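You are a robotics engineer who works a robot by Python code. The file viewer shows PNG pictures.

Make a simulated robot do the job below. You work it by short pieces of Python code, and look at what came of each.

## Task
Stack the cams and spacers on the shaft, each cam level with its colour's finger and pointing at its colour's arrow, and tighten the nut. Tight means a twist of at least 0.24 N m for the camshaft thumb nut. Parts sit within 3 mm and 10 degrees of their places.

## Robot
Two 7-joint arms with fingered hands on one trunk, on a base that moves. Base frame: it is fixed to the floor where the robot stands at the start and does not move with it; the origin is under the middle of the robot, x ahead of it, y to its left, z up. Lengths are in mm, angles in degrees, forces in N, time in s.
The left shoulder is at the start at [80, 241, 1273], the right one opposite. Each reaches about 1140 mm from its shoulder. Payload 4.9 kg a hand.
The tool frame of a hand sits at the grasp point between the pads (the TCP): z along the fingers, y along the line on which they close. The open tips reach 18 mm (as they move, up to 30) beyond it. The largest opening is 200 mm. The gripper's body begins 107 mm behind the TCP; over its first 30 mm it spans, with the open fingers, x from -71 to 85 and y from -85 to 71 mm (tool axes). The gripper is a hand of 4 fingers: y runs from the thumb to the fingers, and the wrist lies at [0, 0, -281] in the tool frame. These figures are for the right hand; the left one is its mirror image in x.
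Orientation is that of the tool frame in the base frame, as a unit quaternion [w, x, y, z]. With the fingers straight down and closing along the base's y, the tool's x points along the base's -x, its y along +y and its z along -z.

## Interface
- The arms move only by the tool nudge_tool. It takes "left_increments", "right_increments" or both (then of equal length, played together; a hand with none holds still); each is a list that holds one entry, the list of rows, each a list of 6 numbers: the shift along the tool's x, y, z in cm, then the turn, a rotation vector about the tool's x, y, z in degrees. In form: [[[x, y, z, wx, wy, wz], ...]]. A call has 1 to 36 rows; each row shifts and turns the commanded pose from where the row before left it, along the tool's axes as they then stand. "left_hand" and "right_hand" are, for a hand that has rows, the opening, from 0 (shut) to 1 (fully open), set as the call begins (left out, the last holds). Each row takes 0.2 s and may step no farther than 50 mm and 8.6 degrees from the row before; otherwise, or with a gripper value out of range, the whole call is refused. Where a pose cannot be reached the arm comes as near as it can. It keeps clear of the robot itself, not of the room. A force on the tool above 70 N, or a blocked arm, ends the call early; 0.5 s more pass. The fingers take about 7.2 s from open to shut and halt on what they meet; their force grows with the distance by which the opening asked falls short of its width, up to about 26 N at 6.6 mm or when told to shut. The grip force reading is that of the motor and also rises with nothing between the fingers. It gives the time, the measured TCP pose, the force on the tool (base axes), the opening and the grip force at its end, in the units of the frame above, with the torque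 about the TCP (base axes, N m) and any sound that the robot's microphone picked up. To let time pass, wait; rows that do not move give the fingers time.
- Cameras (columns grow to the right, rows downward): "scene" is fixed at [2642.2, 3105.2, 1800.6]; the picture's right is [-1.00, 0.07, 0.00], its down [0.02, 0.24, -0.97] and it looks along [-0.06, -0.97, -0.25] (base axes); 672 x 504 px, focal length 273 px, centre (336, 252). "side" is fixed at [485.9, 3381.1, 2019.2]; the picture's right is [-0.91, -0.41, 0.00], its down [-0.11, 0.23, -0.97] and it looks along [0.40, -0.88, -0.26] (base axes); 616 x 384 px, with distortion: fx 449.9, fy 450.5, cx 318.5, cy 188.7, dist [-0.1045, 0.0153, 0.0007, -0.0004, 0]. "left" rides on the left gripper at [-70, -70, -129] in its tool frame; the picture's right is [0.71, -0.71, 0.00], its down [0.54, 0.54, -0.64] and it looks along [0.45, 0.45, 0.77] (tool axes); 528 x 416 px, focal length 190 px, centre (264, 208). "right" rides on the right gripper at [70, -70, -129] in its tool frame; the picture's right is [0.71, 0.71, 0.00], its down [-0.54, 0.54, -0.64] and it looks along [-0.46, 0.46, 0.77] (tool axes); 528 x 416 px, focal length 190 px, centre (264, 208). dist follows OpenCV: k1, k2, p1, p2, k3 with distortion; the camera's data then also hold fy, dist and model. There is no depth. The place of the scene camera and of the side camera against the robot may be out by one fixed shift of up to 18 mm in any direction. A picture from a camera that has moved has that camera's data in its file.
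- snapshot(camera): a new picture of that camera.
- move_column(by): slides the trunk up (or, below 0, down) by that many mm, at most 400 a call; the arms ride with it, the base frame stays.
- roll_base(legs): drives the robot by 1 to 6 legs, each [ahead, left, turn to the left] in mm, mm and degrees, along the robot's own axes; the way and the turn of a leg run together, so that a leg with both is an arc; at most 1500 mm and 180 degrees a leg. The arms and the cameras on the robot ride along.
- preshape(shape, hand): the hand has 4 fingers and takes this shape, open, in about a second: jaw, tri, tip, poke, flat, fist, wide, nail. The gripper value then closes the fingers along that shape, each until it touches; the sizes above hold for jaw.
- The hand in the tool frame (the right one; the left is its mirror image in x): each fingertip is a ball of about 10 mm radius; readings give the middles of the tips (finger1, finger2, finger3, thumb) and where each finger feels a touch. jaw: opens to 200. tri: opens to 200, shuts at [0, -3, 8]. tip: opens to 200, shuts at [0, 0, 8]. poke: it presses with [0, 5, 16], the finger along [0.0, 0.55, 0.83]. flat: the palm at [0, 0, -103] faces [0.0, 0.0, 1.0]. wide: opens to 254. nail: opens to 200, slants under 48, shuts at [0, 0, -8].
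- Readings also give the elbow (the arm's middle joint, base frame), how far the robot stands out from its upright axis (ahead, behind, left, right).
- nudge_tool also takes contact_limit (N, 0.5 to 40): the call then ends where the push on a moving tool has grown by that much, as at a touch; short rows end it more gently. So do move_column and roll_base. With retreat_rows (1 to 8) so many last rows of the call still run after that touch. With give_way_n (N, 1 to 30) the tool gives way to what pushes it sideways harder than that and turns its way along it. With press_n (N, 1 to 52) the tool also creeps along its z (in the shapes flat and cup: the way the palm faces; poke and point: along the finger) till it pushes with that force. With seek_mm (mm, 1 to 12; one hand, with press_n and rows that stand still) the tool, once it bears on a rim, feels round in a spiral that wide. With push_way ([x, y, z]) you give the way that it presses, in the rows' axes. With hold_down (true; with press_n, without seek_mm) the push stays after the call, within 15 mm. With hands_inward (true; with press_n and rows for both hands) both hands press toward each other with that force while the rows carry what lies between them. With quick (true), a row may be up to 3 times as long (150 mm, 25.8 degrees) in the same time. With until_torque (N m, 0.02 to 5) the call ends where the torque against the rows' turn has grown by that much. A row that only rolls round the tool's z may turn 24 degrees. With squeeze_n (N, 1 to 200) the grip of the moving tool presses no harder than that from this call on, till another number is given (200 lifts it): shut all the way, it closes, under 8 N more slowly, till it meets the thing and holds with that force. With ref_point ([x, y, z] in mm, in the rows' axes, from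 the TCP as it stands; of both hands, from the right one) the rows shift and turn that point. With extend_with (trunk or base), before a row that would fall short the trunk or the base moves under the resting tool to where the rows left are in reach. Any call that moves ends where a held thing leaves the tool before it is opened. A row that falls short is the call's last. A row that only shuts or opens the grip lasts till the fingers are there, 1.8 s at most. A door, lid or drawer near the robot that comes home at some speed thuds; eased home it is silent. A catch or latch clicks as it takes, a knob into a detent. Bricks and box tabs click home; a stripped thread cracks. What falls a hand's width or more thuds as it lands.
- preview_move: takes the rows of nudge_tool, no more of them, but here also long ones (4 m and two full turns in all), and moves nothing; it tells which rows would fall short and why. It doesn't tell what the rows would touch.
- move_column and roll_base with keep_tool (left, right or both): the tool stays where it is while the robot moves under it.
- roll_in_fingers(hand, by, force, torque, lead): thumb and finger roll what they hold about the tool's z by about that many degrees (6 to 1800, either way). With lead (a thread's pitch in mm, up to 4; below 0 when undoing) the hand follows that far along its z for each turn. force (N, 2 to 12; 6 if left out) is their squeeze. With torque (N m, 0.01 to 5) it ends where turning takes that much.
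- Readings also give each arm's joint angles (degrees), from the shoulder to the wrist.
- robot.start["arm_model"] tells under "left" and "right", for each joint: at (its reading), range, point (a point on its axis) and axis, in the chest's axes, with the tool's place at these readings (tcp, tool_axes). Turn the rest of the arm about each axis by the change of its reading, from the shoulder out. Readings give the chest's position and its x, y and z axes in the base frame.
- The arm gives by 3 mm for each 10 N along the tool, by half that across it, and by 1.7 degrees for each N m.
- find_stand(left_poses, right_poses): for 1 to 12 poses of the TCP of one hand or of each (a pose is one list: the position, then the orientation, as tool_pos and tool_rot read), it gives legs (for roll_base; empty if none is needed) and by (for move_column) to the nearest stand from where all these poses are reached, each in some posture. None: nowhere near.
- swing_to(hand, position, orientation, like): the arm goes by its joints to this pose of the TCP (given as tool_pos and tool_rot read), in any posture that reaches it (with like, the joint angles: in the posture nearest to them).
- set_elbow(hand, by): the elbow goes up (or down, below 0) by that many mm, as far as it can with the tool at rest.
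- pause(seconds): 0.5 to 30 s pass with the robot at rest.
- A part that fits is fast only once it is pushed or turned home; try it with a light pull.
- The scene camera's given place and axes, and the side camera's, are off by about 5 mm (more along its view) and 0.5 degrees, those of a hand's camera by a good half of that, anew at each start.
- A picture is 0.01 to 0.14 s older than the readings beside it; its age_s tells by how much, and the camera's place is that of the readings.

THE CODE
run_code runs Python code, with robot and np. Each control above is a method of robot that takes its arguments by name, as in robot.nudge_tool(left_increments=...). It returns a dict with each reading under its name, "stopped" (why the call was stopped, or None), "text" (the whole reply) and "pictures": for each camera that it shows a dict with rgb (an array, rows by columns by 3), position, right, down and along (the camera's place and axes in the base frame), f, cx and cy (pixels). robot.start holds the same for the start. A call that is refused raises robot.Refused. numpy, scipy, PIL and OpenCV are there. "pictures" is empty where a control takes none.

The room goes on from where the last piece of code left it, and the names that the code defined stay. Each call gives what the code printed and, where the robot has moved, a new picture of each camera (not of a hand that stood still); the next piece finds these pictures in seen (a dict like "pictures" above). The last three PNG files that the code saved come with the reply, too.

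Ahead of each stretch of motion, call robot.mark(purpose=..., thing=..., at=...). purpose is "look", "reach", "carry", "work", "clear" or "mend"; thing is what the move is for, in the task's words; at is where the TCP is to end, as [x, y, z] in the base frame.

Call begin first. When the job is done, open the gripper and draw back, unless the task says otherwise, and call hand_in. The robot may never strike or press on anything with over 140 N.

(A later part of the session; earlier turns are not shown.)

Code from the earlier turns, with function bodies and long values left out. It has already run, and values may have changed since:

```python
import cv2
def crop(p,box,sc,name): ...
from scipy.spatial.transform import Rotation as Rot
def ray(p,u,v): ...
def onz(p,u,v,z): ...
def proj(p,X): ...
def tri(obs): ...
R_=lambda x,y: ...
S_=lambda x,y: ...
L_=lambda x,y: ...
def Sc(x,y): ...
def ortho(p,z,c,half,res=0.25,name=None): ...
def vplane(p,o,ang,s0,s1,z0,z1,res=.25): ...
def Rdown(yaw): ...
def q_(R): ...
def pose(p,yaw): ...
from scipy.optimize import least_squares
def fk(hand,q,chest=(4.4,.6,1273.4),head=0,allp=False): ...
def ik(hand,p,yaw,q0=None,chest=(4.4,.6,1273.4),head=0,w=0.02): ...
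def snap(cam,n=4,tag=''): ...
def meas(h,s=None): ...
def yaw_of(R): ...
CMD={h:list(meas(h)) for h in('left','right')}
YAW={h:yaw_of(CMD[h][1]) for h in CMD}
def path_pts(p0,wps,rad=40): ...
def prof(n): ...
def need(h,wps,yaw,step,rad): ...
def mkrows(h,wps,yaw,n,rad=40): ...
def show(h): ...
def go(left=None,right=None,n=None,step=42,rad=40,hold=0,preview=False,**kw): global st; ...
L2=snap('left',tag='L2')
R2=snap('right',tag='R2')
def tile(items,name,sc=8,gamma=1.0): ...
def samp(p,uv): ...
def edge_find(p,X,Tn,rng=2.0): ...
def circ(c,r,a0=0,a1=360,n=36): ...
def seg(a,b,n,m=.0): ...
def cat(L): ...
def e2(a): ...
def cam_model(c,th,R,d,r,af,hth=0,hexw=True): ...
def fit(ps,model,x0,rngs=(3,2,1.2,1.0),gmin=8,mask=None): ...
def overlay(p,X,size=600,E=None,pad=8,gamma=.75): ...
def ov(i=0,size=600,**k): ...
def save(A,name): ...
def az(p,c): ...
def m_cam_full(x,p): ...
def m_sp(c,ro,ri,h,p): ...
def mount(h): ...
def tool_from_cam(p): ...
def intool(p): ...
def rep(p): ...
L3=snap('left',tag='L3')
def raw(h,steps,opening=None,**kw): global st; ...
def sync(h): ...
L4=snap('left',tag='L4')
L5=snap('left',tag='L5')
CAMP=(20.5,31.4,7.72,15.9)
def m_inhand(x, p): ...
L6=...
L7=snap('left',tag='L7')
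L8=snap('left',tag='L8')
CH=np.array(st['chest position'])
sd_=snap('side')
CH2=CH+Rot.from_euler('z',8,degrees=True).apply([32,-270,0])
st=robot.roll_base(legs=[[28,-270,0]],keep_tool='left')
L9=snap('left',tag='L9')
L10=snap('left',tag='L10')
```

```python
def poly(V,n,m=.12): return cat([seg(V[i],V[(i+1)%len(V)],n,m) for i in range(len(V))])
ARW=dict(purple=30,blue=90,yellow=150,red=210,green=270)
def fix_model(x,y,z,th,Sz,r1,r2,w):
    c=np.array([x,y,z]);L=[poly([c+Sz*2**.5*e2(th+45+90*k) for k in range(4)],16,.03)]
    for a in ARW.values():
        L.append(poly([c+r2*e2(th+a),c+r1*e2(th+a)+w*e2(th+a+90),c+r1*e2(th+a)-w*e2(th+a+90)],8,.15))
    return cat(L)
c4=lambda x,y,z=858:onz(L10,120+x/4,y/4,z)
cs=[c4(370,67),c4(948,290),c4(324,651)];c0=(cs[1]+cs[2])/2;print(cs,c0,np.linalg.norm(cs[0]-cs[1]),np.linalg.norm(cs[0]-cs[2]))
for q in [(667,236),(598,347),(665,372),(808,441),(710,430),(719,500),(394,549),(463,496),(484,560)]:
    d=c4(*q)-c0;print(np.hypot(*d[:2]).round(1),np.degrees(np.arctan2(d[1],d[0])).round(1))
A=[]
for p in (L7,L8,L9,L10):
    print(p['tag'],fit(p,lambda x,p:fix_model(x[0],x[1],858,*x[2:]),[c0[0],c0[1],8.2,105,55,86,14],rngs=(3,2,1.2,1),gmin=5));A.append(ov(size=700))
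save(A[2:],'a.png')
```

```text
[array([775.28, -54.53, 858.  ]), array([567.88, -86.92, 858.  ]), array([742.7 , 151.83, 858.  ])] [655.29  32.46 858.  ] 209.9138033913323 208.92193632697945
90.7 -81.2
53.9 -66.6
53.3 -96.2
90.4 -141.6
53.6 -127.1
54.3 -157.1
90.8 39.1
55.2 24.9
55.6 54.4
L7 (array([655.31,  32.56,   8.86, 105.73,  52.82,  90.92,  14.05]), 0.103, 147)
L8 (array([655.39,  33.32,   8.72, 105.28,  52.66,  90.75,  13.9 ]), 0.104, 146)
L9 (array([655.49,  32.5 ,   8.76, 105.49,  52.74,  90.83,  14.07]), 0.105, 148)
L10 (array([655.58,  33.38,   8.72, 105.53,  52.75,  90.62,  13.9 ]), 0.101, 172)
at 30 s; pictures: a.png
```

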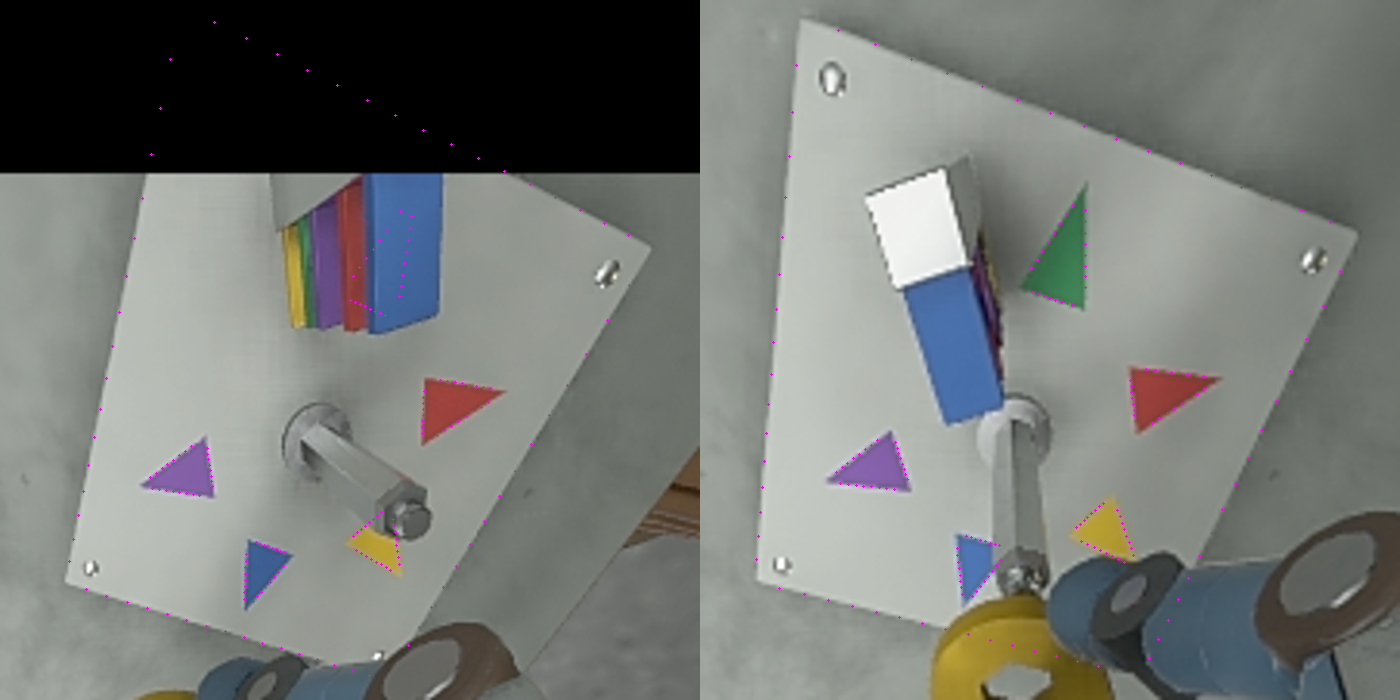

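```python
def rev(m): return m[0],-m[1]
def cam_model(c,th,R,d,r,af):
    c=np.array(c,float);ph=np.degrees(np.arccos(np.clip((R-r)/d,-1,1)));n=c+d*e2(th)
    L=[circ(c,R,th+ph,th+360-ph,40),circ(n,r,th-ph,th+ph,8),seg(n+r*e2(th+ph),c+R*e2(th+ph),14),seg(c+R*e2(th-ph),n+r*e2(th-ph),14)]
    L.append(rev(poly([c+af/3**.5*e2(th+30+60*k) for k in range(6)],4,.15)))
    return cat(L)
def ring(c,ro,ri): return cat([circ(c,ro),rev(circ(c,ri,n=24))])
def wall_ok(p,X,T,h,lo=.25,hi=3):
    n=np.stack([T[:,1],-T[:,0],0*T[:,0]],1);face=((p['position']-X)*n).sum(1)>0
    a=proj(p,X);t=proj(p,X+.05*T)-a;t/=np.linalg.norm(t,axis=1)[:,None]
    w=abs(((proj(p,X-[0,0,h])-a)*np.stack([t[:,1],-t[:,0]],1)).sum(1))
    return ~(face&(w>lo)&(w<hi))
def corr(p,m,v=None):
    t,R=p['_t'] if '_t' in p else p.setdefault('_t',tool_from_cam(p))
    if v is not None: t=t+v[:3];R=Rot.from_rotvec(np.radians(v[3:]))*R
    t0,M=MNT;C=R.as_matrix()@Rot.from_rotvec(np.radians(m[3:])).as_matrix()@M
    q=dict(p);q['position']=t+R.apply(t0+m[:3]);q['right'],q['down'],q['along']=C.T;q['T']=(t,R);return q
MNT=mount('left')
PAR=dict(m=np.zeros(6),fix=np.array([655.5,33,858,8.75,105.4,52.7,90.7,14]),cs=np.array(CAMP),ns=np.array([16.85,5.24,10]),ss=np.array([13.6,9.]),
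  yellow=np.array([871.4,426.5,166.2]),nut=np.array([817.8,274.6]),spD=np.array([780.1,547.5,30]))
g0=onz(L9,195.5,105.5,860);
PAR['green']=fit(L10,lambda x,p:cam_model([x[0],x[1],860],x[2],*CAMP),[*onz(L10,163.2,142.3,860)[:2],np.degrees(np.arctan2(*(onz(L10,160.5,118.5,860)-onz(L10,163.2,142.3,860))[1::-1]))],rngs=(2,1,1))[0]
PAR['purple']=fit(L10,lambda x,p:cam_model([x[0],x[1],860],x[2],*CAMP),[*onz(L10,267.5,228.6,860)[:2],7],rngs=(1.5,1,1))[0]
print(PAR['green'],PAR['purple'])
MOD={'fix':(lambda P:fix_model(*P['fix']),None),'nut':(lambda P:ring([*P['nut'],850+P['ns'][2]],*P['ns'][:2]),10)}
for k in ARW: MOD[k]=(lambda P,k=k:cam_model([P[k][0],P[k][1],860],P[k][2],*P['cs']),10)
for k in ('spA','spB','spC','spD'): MOD[k]=(lambda P,k=k:ring([P[k][0],P[k][1],850+P[k][2]],*P['ss']),20)
VIEWS={}
def addview(p,objs): VIEWS[p['tag']]=(p,objs);PAR.setdefault('v'+p['tag'],np.zeros(6))
addview(L2,['yellow','nut','spD','purple']);addview(L3,['yellow','nut','spD']);addview(L4,['yellow','nut','spD']);addview(L6,['nut','spD'])
addview(L7,['fix','green','nut']);addview(L8,['fix','green','nut']);addview(L9,['fix','green','nut']);addview(L10,['fix','green','purple'])
def observe(q,k,P,rg):
    X,T=MOD[k][0](P);e,nr,g=edge_find(q,X,T,rg);ok=(g>5)&(e[:,0]>2)&(e[:,1]>2)&(e[:,0]<526)&(e[:,1]<414)
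    if MOD[k][1]: ok&=wall_ok(q,X,T,MOD[k][1])
    if k=='fix': ok[:64]&=wall_ok(q,X[:64],T[:64],8)
    return k,e[ok],nr[ok],ok
EXTRA=[]
def BA(free,tags=None,rngs=(2.5,1.2,1),sig=.3):
    tags=tags or list(VIEWS);keys=list(free)+['v'+t for t in tags];ix=np.cumsum([0]+[len(PAR[k]) for k in keys])
    def un(x):
        P=dict(PAR);P.update({k:x[ix[i]:ix[i+1]] for i,k in enumerate(keys)});return P
    x=np.concatenate([PAR[k] for k in keys])
    for rg in rngs:
        P=un(x);O={t:[observe(corr(VIEWS[t][0],P['m'],P['v'+t]),k,P,rg) for k in VIEWS[t][1]] for t in tags}
        def f(x):
            P=un(x);r=[];Xs={}
            for t in tags:
                q=corr(VIEWS[t][0],P['m'],P['v'+t])
                for k,e,nr,ok in O[t]:
                    if k not in Xs: Xs[k]=MOD[k][0](P)[0]
                    r.append(((proj(q,Xs[k][ok])-e)*nr).sum(1))
            r=np.concatenate(r)/sig;f.r=r*sig;r=np.sign(r)*np.sqrt(np.log1p(r*r))
            return np.concatenate([r,P['m']/[3,3,3,.4,.4,.4]]+[P['v'+t]/[.7,.7,.7,.08,.08,.08] for t in tags]+[np.atleast_1d(g(P)) for g in EXTRA])
        s=least_squares(f,x,method='lm',max_nfev=12*(len(x)+1));x=s.x
    PAR.update({k:v.copy() for k,v in un(x).items()});sd=np.sqrt(np.diag(np.linalg.pinv(s.jac.T@s.jac)));f(x)
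    for i,k in enumerate(keys): print(k,PAR[k],'+-',sd[ix[i]:ix[i+1]])
    print('med',np.median(abs(f.r)),len(f.r))
import time;t0=time.time()
BA(['m','fix','cs','ns','ss','yellow','nut','spD','green','purple'],rngs=(2,1));print(time.time()-t0)
```

```text
[813.1  139.33 -78.21] [546.93 262.     5.91]
m [-0.28  0.47 -2.51 -0.32  0.13  0.11] +- [2.88 2.93 0.64 0.07 0.08 0.1 ]
fix [656.67  35.4  864.19   8.71 104.44  52.21  89.93  13.87] +- [2.91 2.89 0.83 0.1  0.32 0.17 0.36 0.1 ]
cs [20.96 31.88  8.09 16.17] +- [0.06 0.29 0.2  0.09]
ns [16.62  5.19 15.13] +- [0.05 0.03 0.49]
ss [13.82  9.11] +- [0.09 0.09]
yellow [870.9  430.25 166.16] +- [2.85 2.9  0.26]
nut [819.1  278.46] +- [2.87 2.91]
spD [778.72 552.79  31.  ] +- [2.84 2.93 0.59]
green [814.81 144.13 -78.57] +- [2.92 2.95 0.32]
purple [545.66 268.75   6.92] +- [2.78 2.77 0.35]
vL2 [-0.18  0.8  -0.59  0.04  0.01 -0.01] +- [0.38 0.39 0.36 0.07 0.06 0.05]
vL3 [ 0.58 -0.06  0.65 -0.06 -0.01 -0.04] +- [0.35 0.35 0.33 0.05 0.07 0.05]
vL4 [-0.38  0.51 -0.32  0.05  0.03 -0.01] +- [0.36 0.36 0.34 0.06 0.07 0.05]
vL6 [-0.18 -1.34 -0.13 -0.03 -0.    0.03] +- [0.36 0.37 0.35 0.06 0.08 0.05]
vL7 [-0.03 -0.1  -0.13 -0.   -0.03 -0.09] +- [0.4  0.4  0.34 0.06 0.07 0.04]
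vL8 [ 0.15 -0.56  1.    0.01 -0.01  0.04] +- [0.4  0.39 0.34 0.06 0.06 0.04]
vL9 [ 0.09  0.45 -0.1  -0.04  0.06  0.02] +- [0.4  0.39 0.34 0.06 0.06 0.04]
vL10 [-0.05  0.3  -0.24  0.02 -0.03  0.06] +- [0.48 0.48 0.38 0.07 0.07 0.05]
med 0.11188655060284876 1653
4.584217548370361
at 30 s; pictures: none, as the robot has not moved
```

```python
def C(p): return corr(p,PAR['m'],PAR.get('v'+p['tag']))
def intool(p):
    q=dict(p);q['_t']=(np.zeros(3),Rot.identity());return corr(q,PAR['m'])
def hand_frame(p):
    # upright frame riding with the hand: origin TCP, axes = base axes at yaw 0
    q=dict(p);q['_t']=(np.zeros(3),Rdown(0));return corr(q,PAR['m'])
def not_finger(p,e):
    o=np.array([[0,0],[2,0],[-2,0],[0,2],[0,-2]]);V=samp(p,e[:,None,:]+o[None]);b=(V[...,2]>V[...,0]*1.25)&(V[...,1]>V[...,0]*1.12)&(V[...,2]<V[...,1]*1.6)&(V[...,2]>V[...,1])
    return ~b.any(1)
def m_held(x,p):
    X,T=cam_model([0,0,0],x[3],*PAR['cs']);Xb=X-[0,0,10];n=np.stack([T[:,1],-T[:,0],0*T[:,0]],1)
    if m_held.sel is None:
        face=((p['position']-X-x[:3])*n).sum(1)>0;w=wall_ok(p,X+x[:3],T,10);b=face&wall_ok(p,X+x[:3],T,10,0,2.5)
        m_held.sel=(w,b)
    w,b=m_held.sel;X=np.vstack([X[w],Xb[b]]);T=np.vstack([T[w],T[b]])
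    R=Rot.from_rotvec(np.radians([x[5],x[4],0]));return R.apply(X)+x[:3],R.apply(T)
def held(p,x0,free=(0,1,2,3,4,5),rngs=(3,2,1.2,1)):
    x0=np.array(x0,float);free=list(free);m_held.sel=None
    def mm(y,p):
        x=x0.copy();x[free]=y;return m_held(x,p)
    y,e,n=fit(hand_frame(p),mm,x0[free],rngs=rngs,gmin=4,mask=not_finger);x=x0.copy();x[free]=y;print(p['tag'],'held',x,e,n);return x
for p in (L4,L5,L6,L7,L9,L10): xh=held(p,[-2,-3,-8.8,182,0,0] if p is not L4 else [0,2,-8.6,180,0,0])
for p in (L4,L5,L6,L7,L9,L10): xh=held(p,[-2,-3,-8.8,182,0,0] if p is not L4 else [0,2,-8.6,180,0,0],free=(0,1,3,4))
A=[ov(size=700)]
F=PAR['fix']
print('stud',fit([C(L7),C(L8),C(L9)],lambda x,p:circ([F[0]+x[2],F[1],x[0]],x[1],az(p,F)+100,az(p,F)+260,16),[1026,4.5,0],rngs=(3,2,1,1),gmin=3))
def hexv(z,af): return [np.array([F[0],F[1],z])+af/3**.5*e2(F[3]+60*k) for k in range(6)]
A.append(overlay(C(L9),np.vstack([circ([F[0],F[1],fit.x[0]],4.5)[0],poly(hexv(1004,15),4,0)[0],poly(hexv(876,15),3,0)[0],circ([F[0],F[1],876],17)[0]]),700));save(A,'a.png')
```

```text
L4 held [ -2.23   3.22  -8.84 180.22   0.29   0.53] 0.104 104
L5 held [ -4.05  -0.72  -9.85 178.31   0.63   1.52] 0.104 84
L6 held [ -4.68  -0.17 -11.51 177.94   0.24   2.16] 0.142 84
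L7 held [ -4.75   0.25 -11.76 178.2   -0.14   1.26] 0.124 85
L9 held [ -4.13  -0.5  -10.38 178.97   0.68   0.6 ] 0.127 83
L10 held [ -4.81   0.55 -12.01 178.61   0.24   0.97] 0.113 82
L4 held [ -2.11   3.12  -8.6  180.23   0.31   0.  ] 0.101 104
L5 held [ -3.56  -1.14  -8.8  178.04   0.37   0.  ] 0.122 85
L6 held [ -3.55  -1.37  -8.8  179.71   0.81   0.  ] 0.172 81
L7 held [ -3.6   -1.17  -8.8  179.27  -0.32   0.  ] 0.198 82
L9 held [ -3.48  -1.22  -8.8  178.82   0.06   0.  ] 0.182 81
L10 held [ -3.65  -1.17  -8.8  179.42  -0.3    0.  ] 0.203 80
stud (array([ 774.74,   -5.34, -123.87]), 0.295, 30)
at 30 s; pictures: a.png
```

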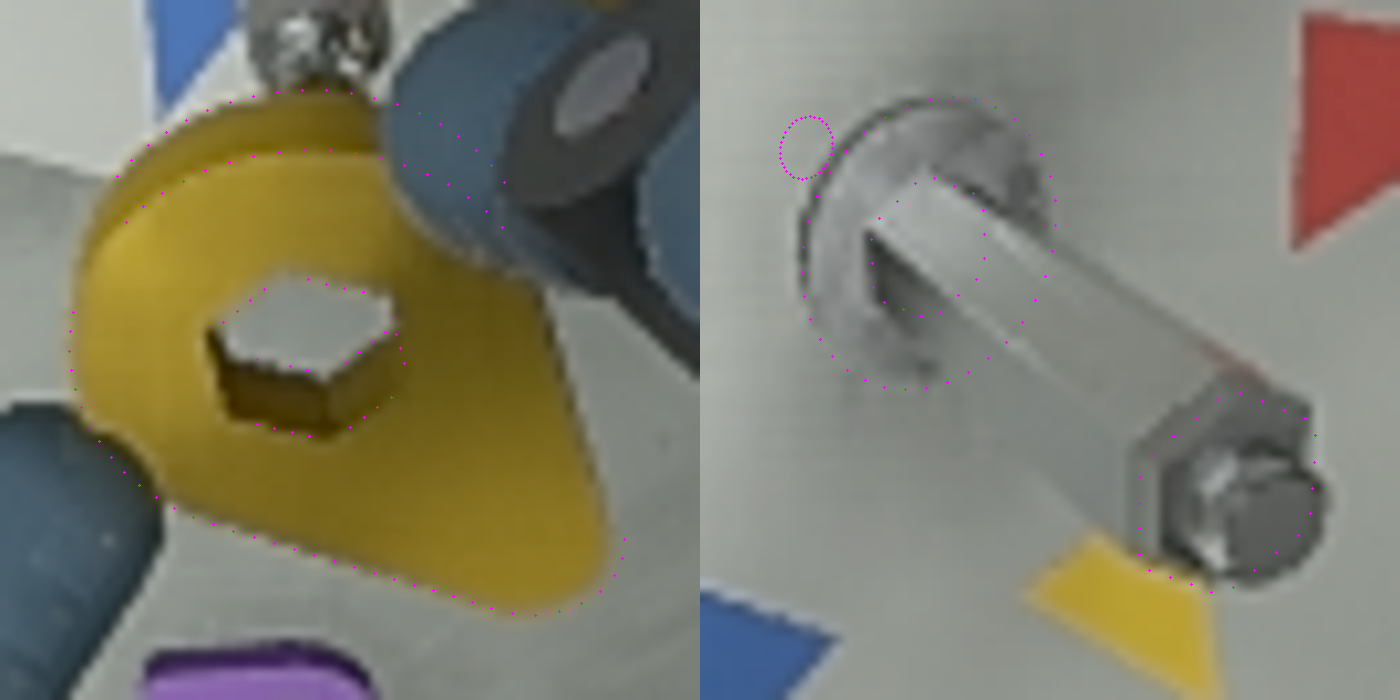

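```python
def axis_z(p,u,v):
    o,d=ray(p,u,v);t=((F[:2]-o[:2])@d[:2])/(d[:2]@d[:2]);X=o+t*d;return X[2],np.linalg.norm(X[:2]-F[:2])
print('stud top',axis_z(C(L9),290+(1268-756)/9,56+512/9),axis_z(C(L7),228+576/4,388/4))
def locate(tag,objs=('fix',)):
    p=snap('left',tag=tag);addview(p,list(objs));BA([],[tag],rngs=(3,1.5,1));t,R=C(p)['T']
    print(tag,'TCP',t,'yaw %.2f'%yaw_of(R),'tilt',np.degrees(R.as_matrix()[:2,2]));return p,t,R
def setcmd(t,R):
    CMD['left']=[t.copy(),R];YAW['left']+=(yaw_of(R)-YAW['left']+180)%360-180
def Rz(a): return Rot.from_euler('z',a,degrees=True)
def over(xh,yaw,z): return np.r_[F[:2]-Rz(yaw).apply([xh[0],xh[1],0])[:2],z]
def err(xh,t,R): return t+(R*Rdown(0).inv()).apply(xh[:3])-[F[0],F[1],0]
xh=np.array([-4.6,.1,-11.2,178.5,0,0])
setcmd(*C(L10)['T'])
go(left=([over(xh,-19.8,1052),over(xh,-19.8,1034)],-19.8,None),step=8,rad=10,contact_limit=4)
L11,t,R=locate('L11');x=held(L11,xh);print('err',err(xh,t,R),err(x,t,R))
tile([(L11,268,185,36)],'a.png',11,.8)
```

```text
stud top (np.float64(1014.3646486202408), np.float64(0.3556361422656514)) (np.float64(1014.520372864726), np.float64(0.6070216413387454))
t 31.8 rows 8 stopped: None
left pos [ 662.    34.5 1035.9] cmd [ 660.96   33.75 1034.  ] yaw -19.58/-19.80 tilt [0.47 0.03] F [0.2, 0.3, -0.6] T [-0.01, 0.0, -0.03] open 37.0 ff 9.9
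   tips [[-119.1, -0.4, 5.6], [-0.4, 27.5, 7.8], [119.7, -0.1, 5.0], [-0.3, -27.1, 7.9]] q [60.2, 94.4, -85.1, 134.2, -84.1, 90.2, -43.4]
   >> left_touch: [-, [2.2, 20.7, 10.4], -, [1.6, -19.7, 9.6]]
   >> left joints allow a turn about the tool's z of: [120.0, -220.0]
vL11 [-0.49 -0.02 -0.37 -0.02  0.05  0.  ] +- [0.23 0.21 0.18 0.07 0.07 0.04]
med 0.11226176992685259 152
L11 TCP [ 660.73   34.58 1034.03] yaw -19.51 tilt [0.39 0.06]
L11 held [ -4.38  -0.2  -10.8  177.95  -0.48   0.92] 0.156 79
err [  -0.17    0.82 1022.8 ] [  -0.06    0.46 1023.2 ]
at 32 s; pictures: scene, left, side, a.png
```

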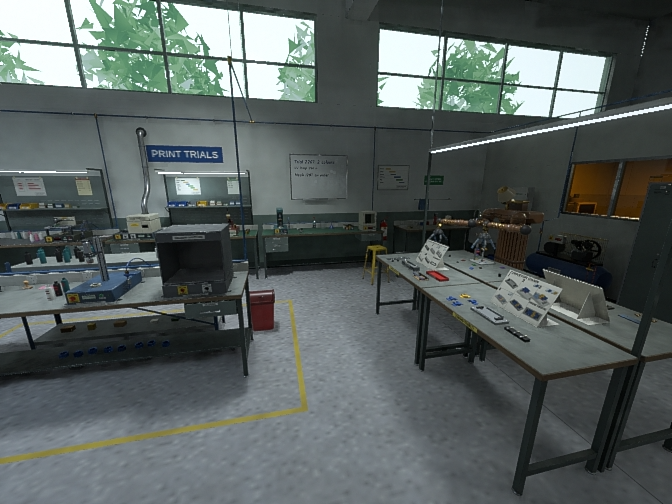

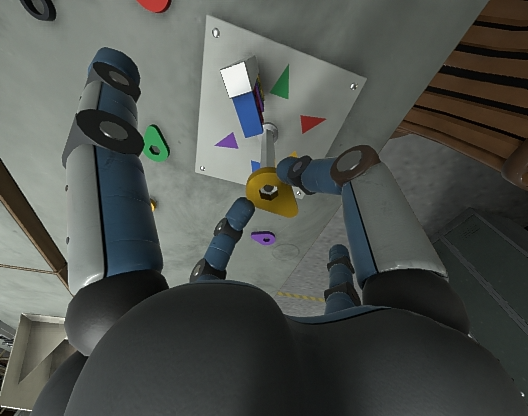

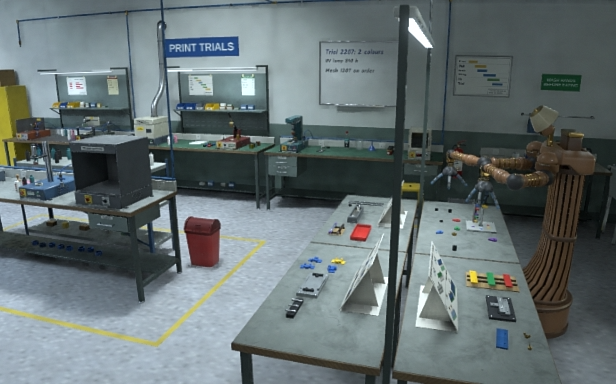

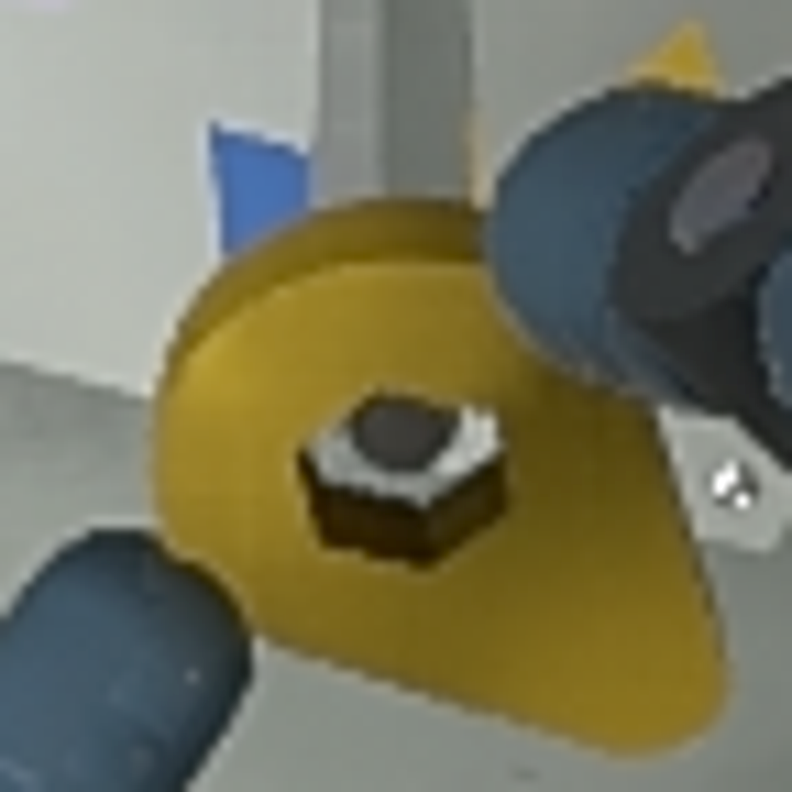

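```python
raw('left',[[.1,-.4,-2],[0,-.2,-3]]+[[0,0,-2.5]]*10,contact_limit=4)
L12,t,R=locate('L12');x=held(L12,xh);print('err',err(xh,t,R),err(x,t,R))
tile([(L12,268,185,36)],'a.png',11,.8)
print('post top',[tri([(C(L10),120+a/4,b/4),(C(L11),c,d)]) for a,b,c,d in [(436,252,220.5,70),(520,222,244,60.5),(541,322,249,90)]])
print('blue tip',tri([(C(L10),120+522/4,491/4),(C(L7),228+538/4,129/4)]),tri([(C(L10),120+580/4,473/4),(C(L7),228+623/4,101/4)]))
```

```text
t 34.6 stopped: None
left pos [ 661.7   33.7 1005.3] cmd [ 661.06   33.15 1004.  ] yaw -19.58/-19.80 tilt [0.47 0.03] F [-0.2, 2.9, 0.8] T [0.04, 0.0, -0.04] open 37.1 ff 9.9
   tips [[-119.1, -0.4, 5.6], [-0.3, 29.6, 7.9], [119.7, -0.1, 5.0], [-0.1, -26.3, 7.7]] q [60.0, 92.7, -88.9, 134.7, -88.0, 88.8, -42.9]
   >> left_touch: [-, [1.0, 21.4, 10.8], -, [1.5, -18.9, 9.6]]
   >> left joints allow a turn about the tool's z of: [120.0, -210.0]
vL12 [-0.73  0.06  1.58  0.01  0.04  0.03] +- [0.19 0.18 0.16 0.07 0.07 0.04]
med 0.17666509321861462 147
L12 TCP [ 659.99   33.98 1004.78] yaw -19.56 tilt [0.43 0.17]
L12 held [ -4.42   1.21 -11.94 176.99   1.49   0.47] 0.138 68
err [ -0.9    0.25 993.55] [ -0.35   1.24 992.82]
post top [(array([ 726.36,  -31.03, 1005.67]), [0.29527004680365937, 0.29527004680369723]), (array([ 712.26,  -43.75, 1023.07]), [0.13912457383999288, 0.13912457383999868]), (array([ 703.36,  -32.6 , 1032.83]), [0.5670814162759248, 0.567081416276025])]
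blue tip (array([ 693.2 ,    4.39, 1005.53]), [0.12037183074946974, 0.12037183074933115]) (array([ 682.08,   -5.52, 1007.1 ]), [0.10009849305439404, 0.10009849305464674])
at 35 s; pictures: scene, left, side, a.png
```

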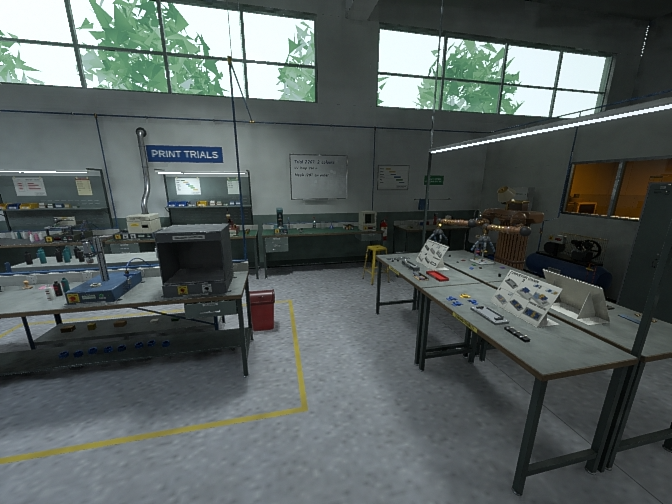

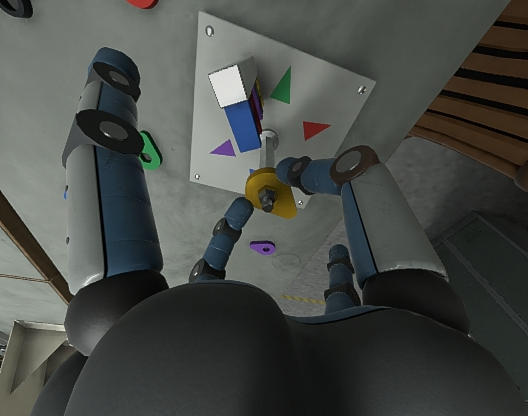

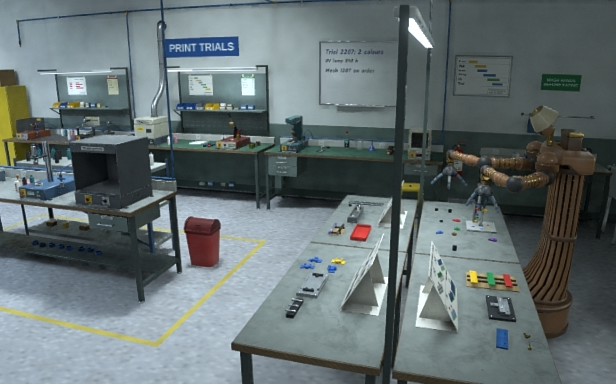

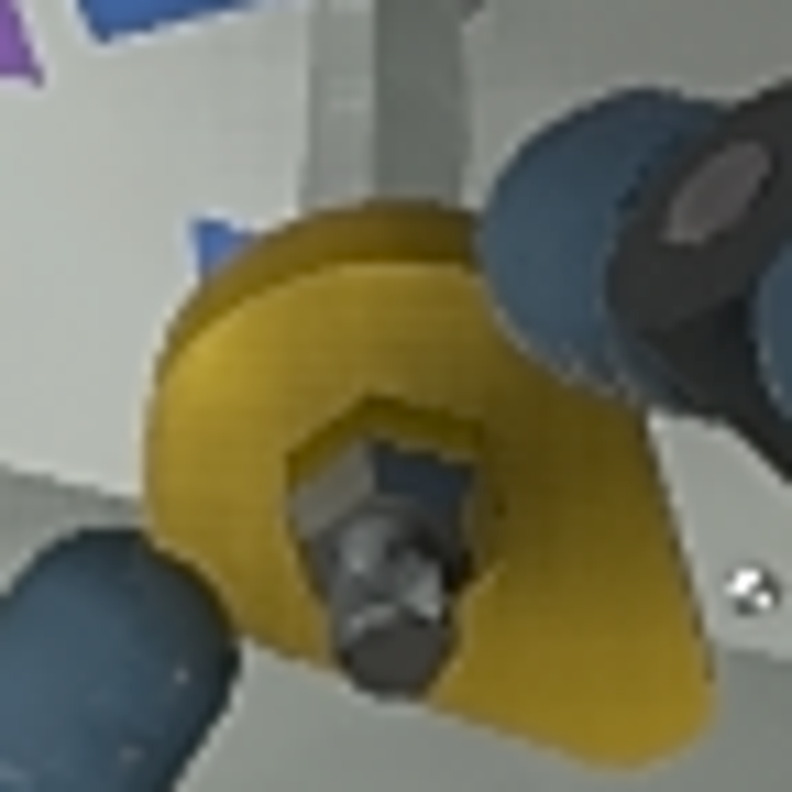

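```python
raw('left',[[.3,.7,-2],[.2,.6,-4]]+[[0,0,-5]]*13+[[0,0,-3],[0,0,-2]],contact_limit=7)
L13,t,R=locate('L13')
crop(L13,(80,0,450,330),3,'a.png')
```

```text
t 38.5 stopped: None
left pos [663.1  33.6 929.4] cmd [661.56  34.45 928.  ] yaw -19.58/-19.80 tilt [ 0.34 -0.06] F [-1.5, -0.4, -0.2] T [0.0, 0.0, -0.02] open 35.9 ff 10.0
   tips [[-119.1, -0.4, 5.6], [0.3, 27.9, 7.8], [119.7, -0.1, 5.0], [0.0, -26.7, 8.0]] q [59.9, 86.9, -98.5, 133.6, -98.8, 85.9, -43.3]
   >> left_touch: [-, [1.5, 21.1, 9.5], -, [1.1, -19.4, 10.1]]
   >> left joints allow a turn about the tool's z of: [130.0, -220.0]
vL13 [ 0.24 -0.72 -0.63  0.   -0.11  0.07] +- [0.11 0.09 0.14 0.06 0.06 0.04]
med 0.19767482603502154 113
L13 TCP [660.81  35.02 928.85] yaw -19.48 tilt [0.4  0.13]
at 39 s; pictures: scene, left, side, a.png
```

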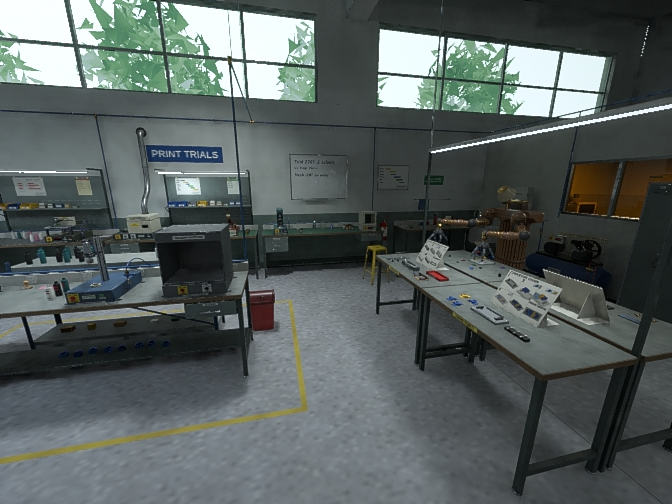

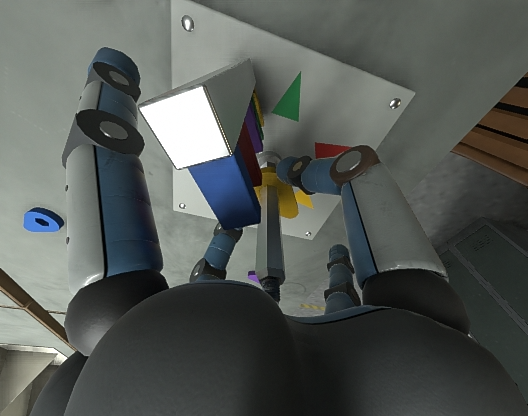

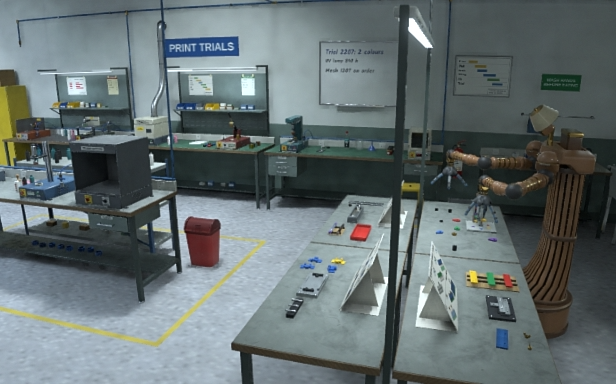

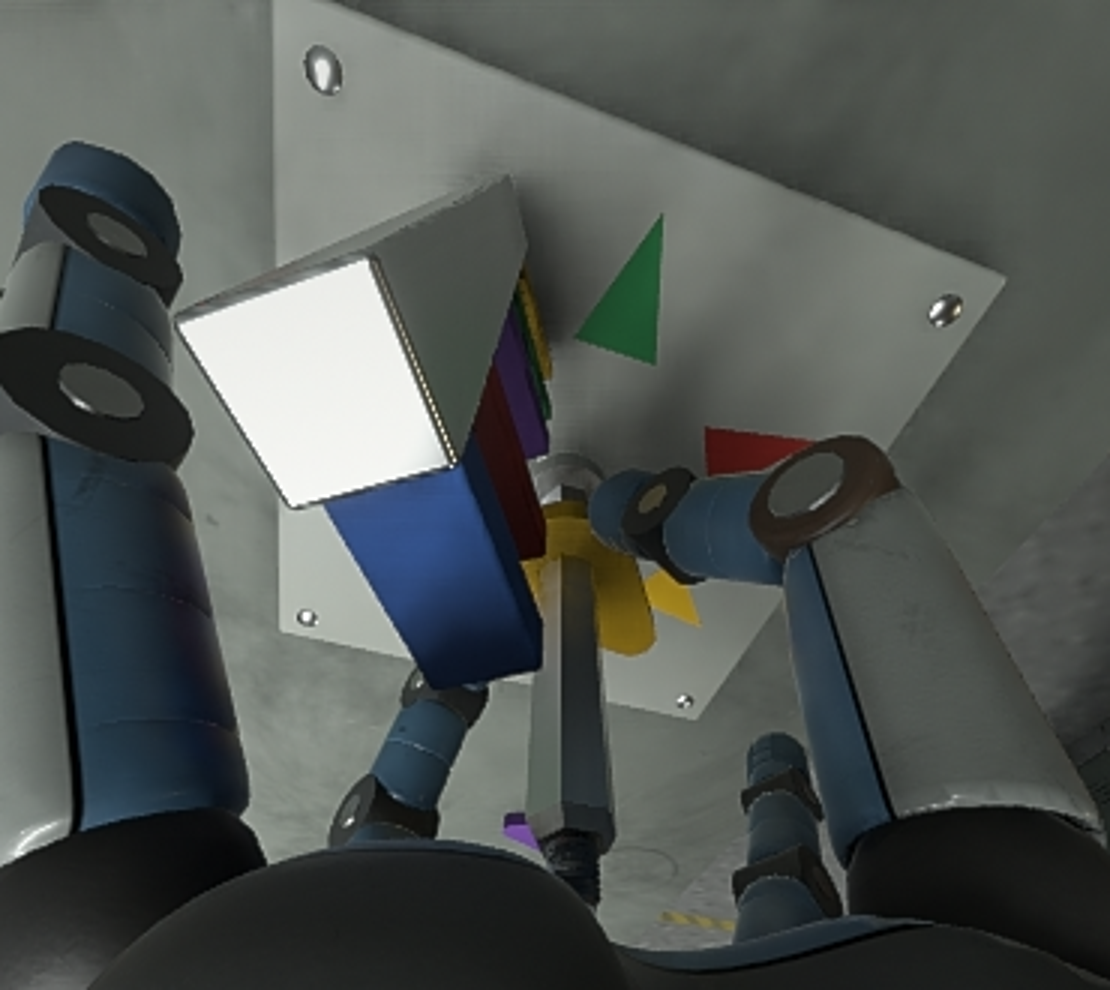

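```python
import matplotlib
```

```text
Traceback (most recent call last):
  File "code26", line 2, in <module>
    import matplotlib
ModuleNotFoundError: No module named 'matplotlib'
at 39 s; pictures: none, as the robot has not moved
```

```python
pa_=F[3]-60
o=np.array([F[0],F[1],0])+7.3*e2(pa_+90)
A=[]
for p in (L7,L8,L9):
    im=vplane(C(p),o,pa_,35,100,860,1020,.16).copy()
    for z in range(860,1021,10):
        y=int((1020-z)/.16);cv2.line(im,(0,y),(60,y),(255,255,255),1);cv2.putText(im,str(z),(0,y-2),0,.45,(255,255,255))
    A.append(im)
save(A,'a.png')
robot.mark(purpose='clear',thing='yellow cam',at=[661,34,1065])
raw('left',[[0,0,0]]*3,opening=52)
go(left=([CMD['left'][0]*[1,1,0]+[0,0,1065]],None,None),step=30)
L14,t,R=locate('L14')
crop(L14,(160,20,380,240),4,'b.png')
```

```text
t 40.4 stopped: None
left pos [663.   33.8 929.5] cmd [661.56  34.45 928.  ] yaw -19.58/-19.80 tilt [ 0.34 -0.06] F [1.2, 0.1, -0.9] T [0.0, -0.02, -0.03] open 51.4 ff 0.0
   tips [[-142.2, -0.2, -10.0], [-0.4, 37.1, 8.4], [141.2, 0.8, -10.0], [0.3, -35.4, 8.0]] q [60.0, 86.9, -98.5, 133.7, -98.8, 85.9, -43.3]
   >> left_mean force: [-0.01, -0.09, 0.04]
   >> right_mean force: [-0.16, 0.2, -0.08]
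   >> left joints allow a turn about the tool's z of: [130.0, -220.0]
t 42.4 rows 8 stopped: None
left pos [ 660.3   33.9 1065.6] cmd [ 661.56   34.45 1065.  ] yaw -19.58/-19.80 tilt [ 0.45 -0.08] F [0.6, -0.6, -0.5] T [0.0, 0.02, 0.04] open 51.9 ff 0.1
   tips [[-145.4, 0.1, -12.4], [-0.4, 37.1, 8.4], [139.8, 0.9, -8.1], [0.3, -35.4, 8.0]] q [60.3, 96.1, -82.0, 133.8, -80.8, 91.3, -43.6]
   >> left joints allow a turn about the tool's z of: [130.0, -220.0]
vL14 [0.07 0.29 0.34 0.04 0.02 0.01] +- [0.26 0.25 0.2  0.07 0.07 0.04]
med 0.10723324225718388 169
L14 TCP [ 660.5    33.85 1064.43] yaw -19.57 tilt [0.46 0.13]
at 42 s; pictures: scene, left, side, a.png, b.png
```

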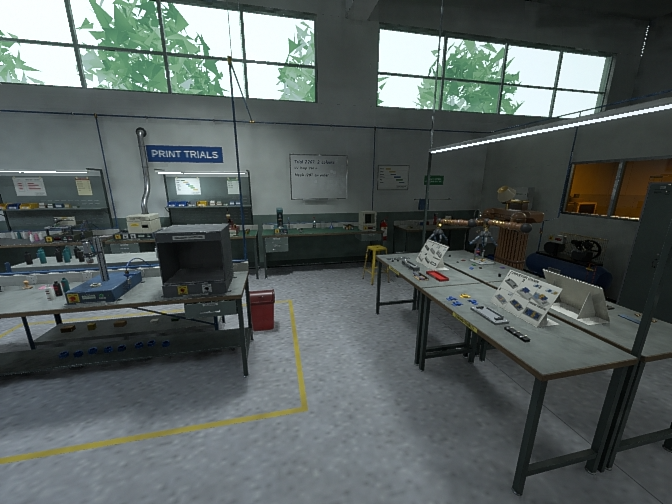

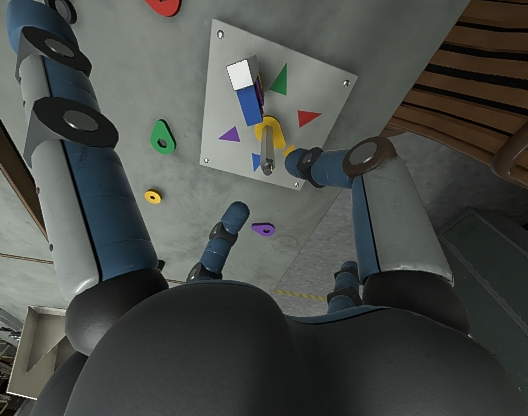

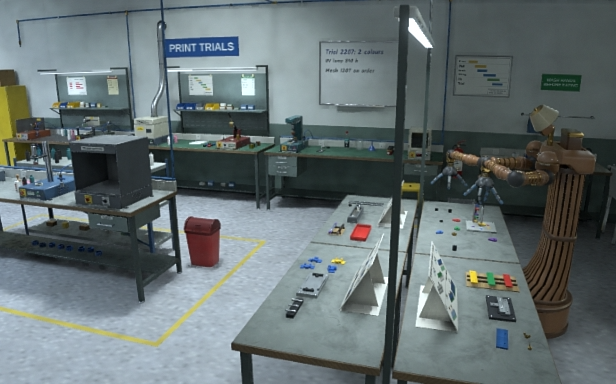

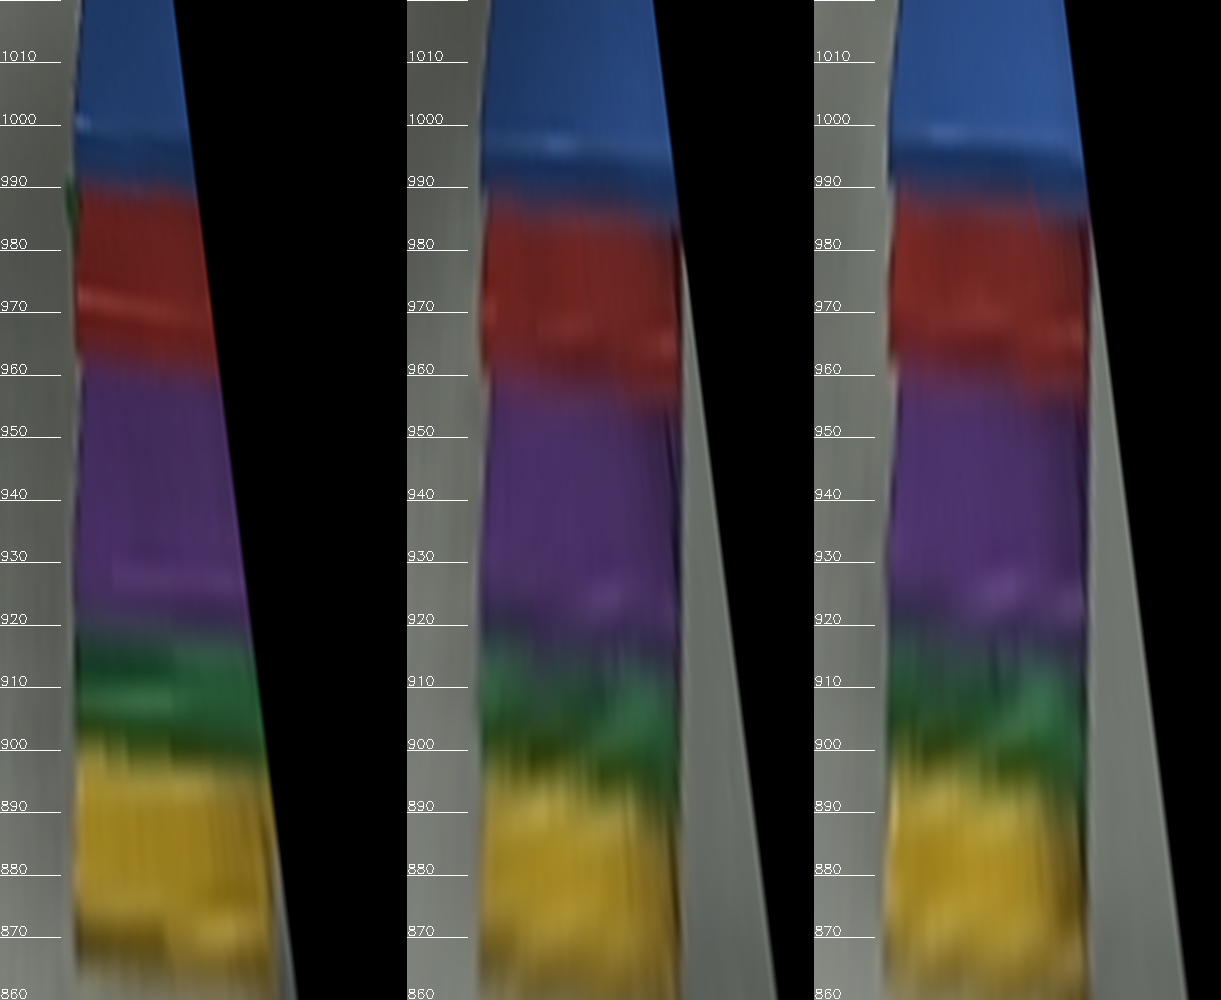

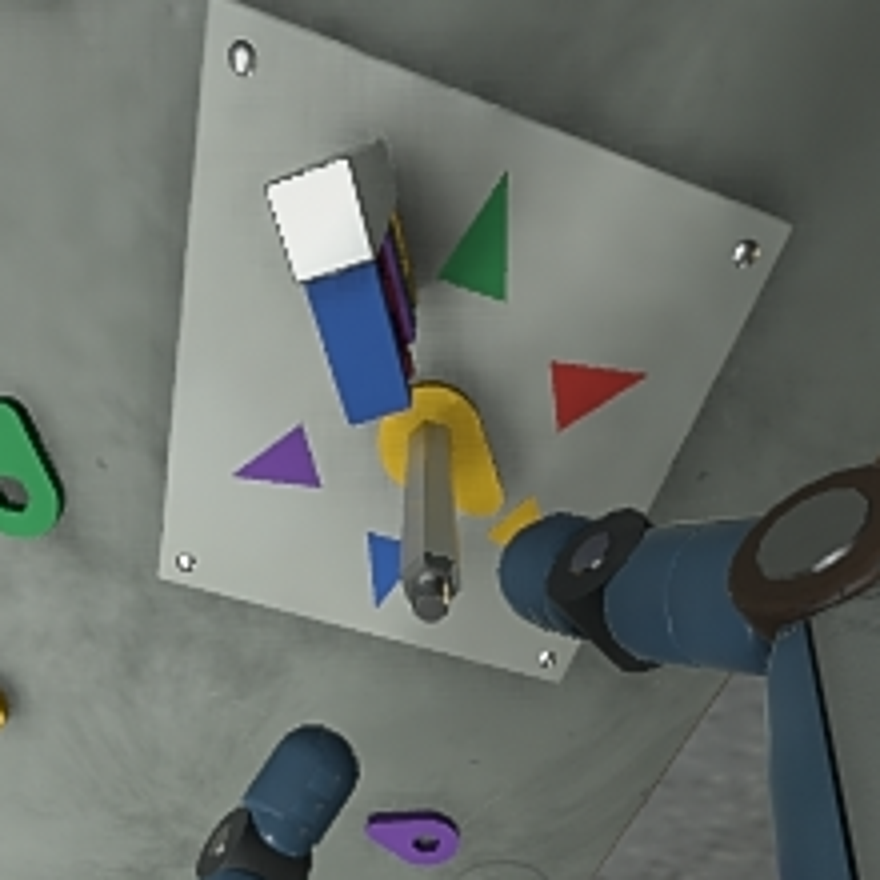

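```python
def onshaft(p,col,z0):
    r=fit(C(p),lambda x,p:tuple(a[:76] for a in cam_model([F[0],F[1],x[0]],x[1],*PAR['cs'])),[z0,F[3]+ARW[col]],rngs=(2,1.2,1),gmin=6);print(col,'top z, angle',r,'arrow',F[3]+ARW[col]);return r
onshaft(L14,'yellow',885)
setcmd(*C(L14)['T'])
robot.mark(purpose='reach',thing='24 mm spacer',at=[925,-246,873])
a=([[885,-204,1065],[925,-246,925]],-19.8,None)
go(left=a,rad=110,preview=True)
go(left=a,rad=110)
L15=snap('left',tag='L15');rep(L15)
def m_spacer(x,p,z0=850):
    c=np.array([x[0],x[1],z0+x[2]]);a=az(p,c);ro,ri=PAR['ss']
    return cat([ring(c,ro,ri),circ(c-[0,0,x[2]],ro,a-70,a+70,18)])
tile([(L15,264,170,50)],'a.png',8,.7)
```

```text
yellow top z, angle (array([883.08, 160.47]), 0.112, 62) arrow 158.70600168644683
every row is in reach
left fingertips at the last pose, as now bent (base frame): [[1061.0, -296.0, 938.0], [937.0, -212.0, 918.0], [793.0, -198.0, 934.0], [912.0, -280.0, 918.0]]
t 46.4 rows 14 stopped: None
left pos [ 925.7 -246.3  924.1] cmd [ 925. -246.  925.] yaw -20.04/-19.80 tilt [-0.02 -0.11] F [-0.3, 0.4, 0.5] T [0.01, -0.01, 0.0] open 51.9 ff 0.0
   tips [[-145.9, 0.2, -12.6], [-0.4, 37.1, 8.4], [139.8, 0.9, -8.1], [0.3, -35.4, 8.0]] q [9.9, 87.4, -95.5, 78.7, -91.7, 83.9, -49.0]
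   >> left joints allow a turn about the tool's z of: [120.0, -220.0]
L15 camTCP [ 924.98 -245.63  923.69] yaw -19.95 tilt [-0.07 -0.03] | -cmd [-0.02  0.37 -1.31] | -read [-0.72  0.67 -0.41]
at 46 s; pictures: scene, left, side, a.png
```

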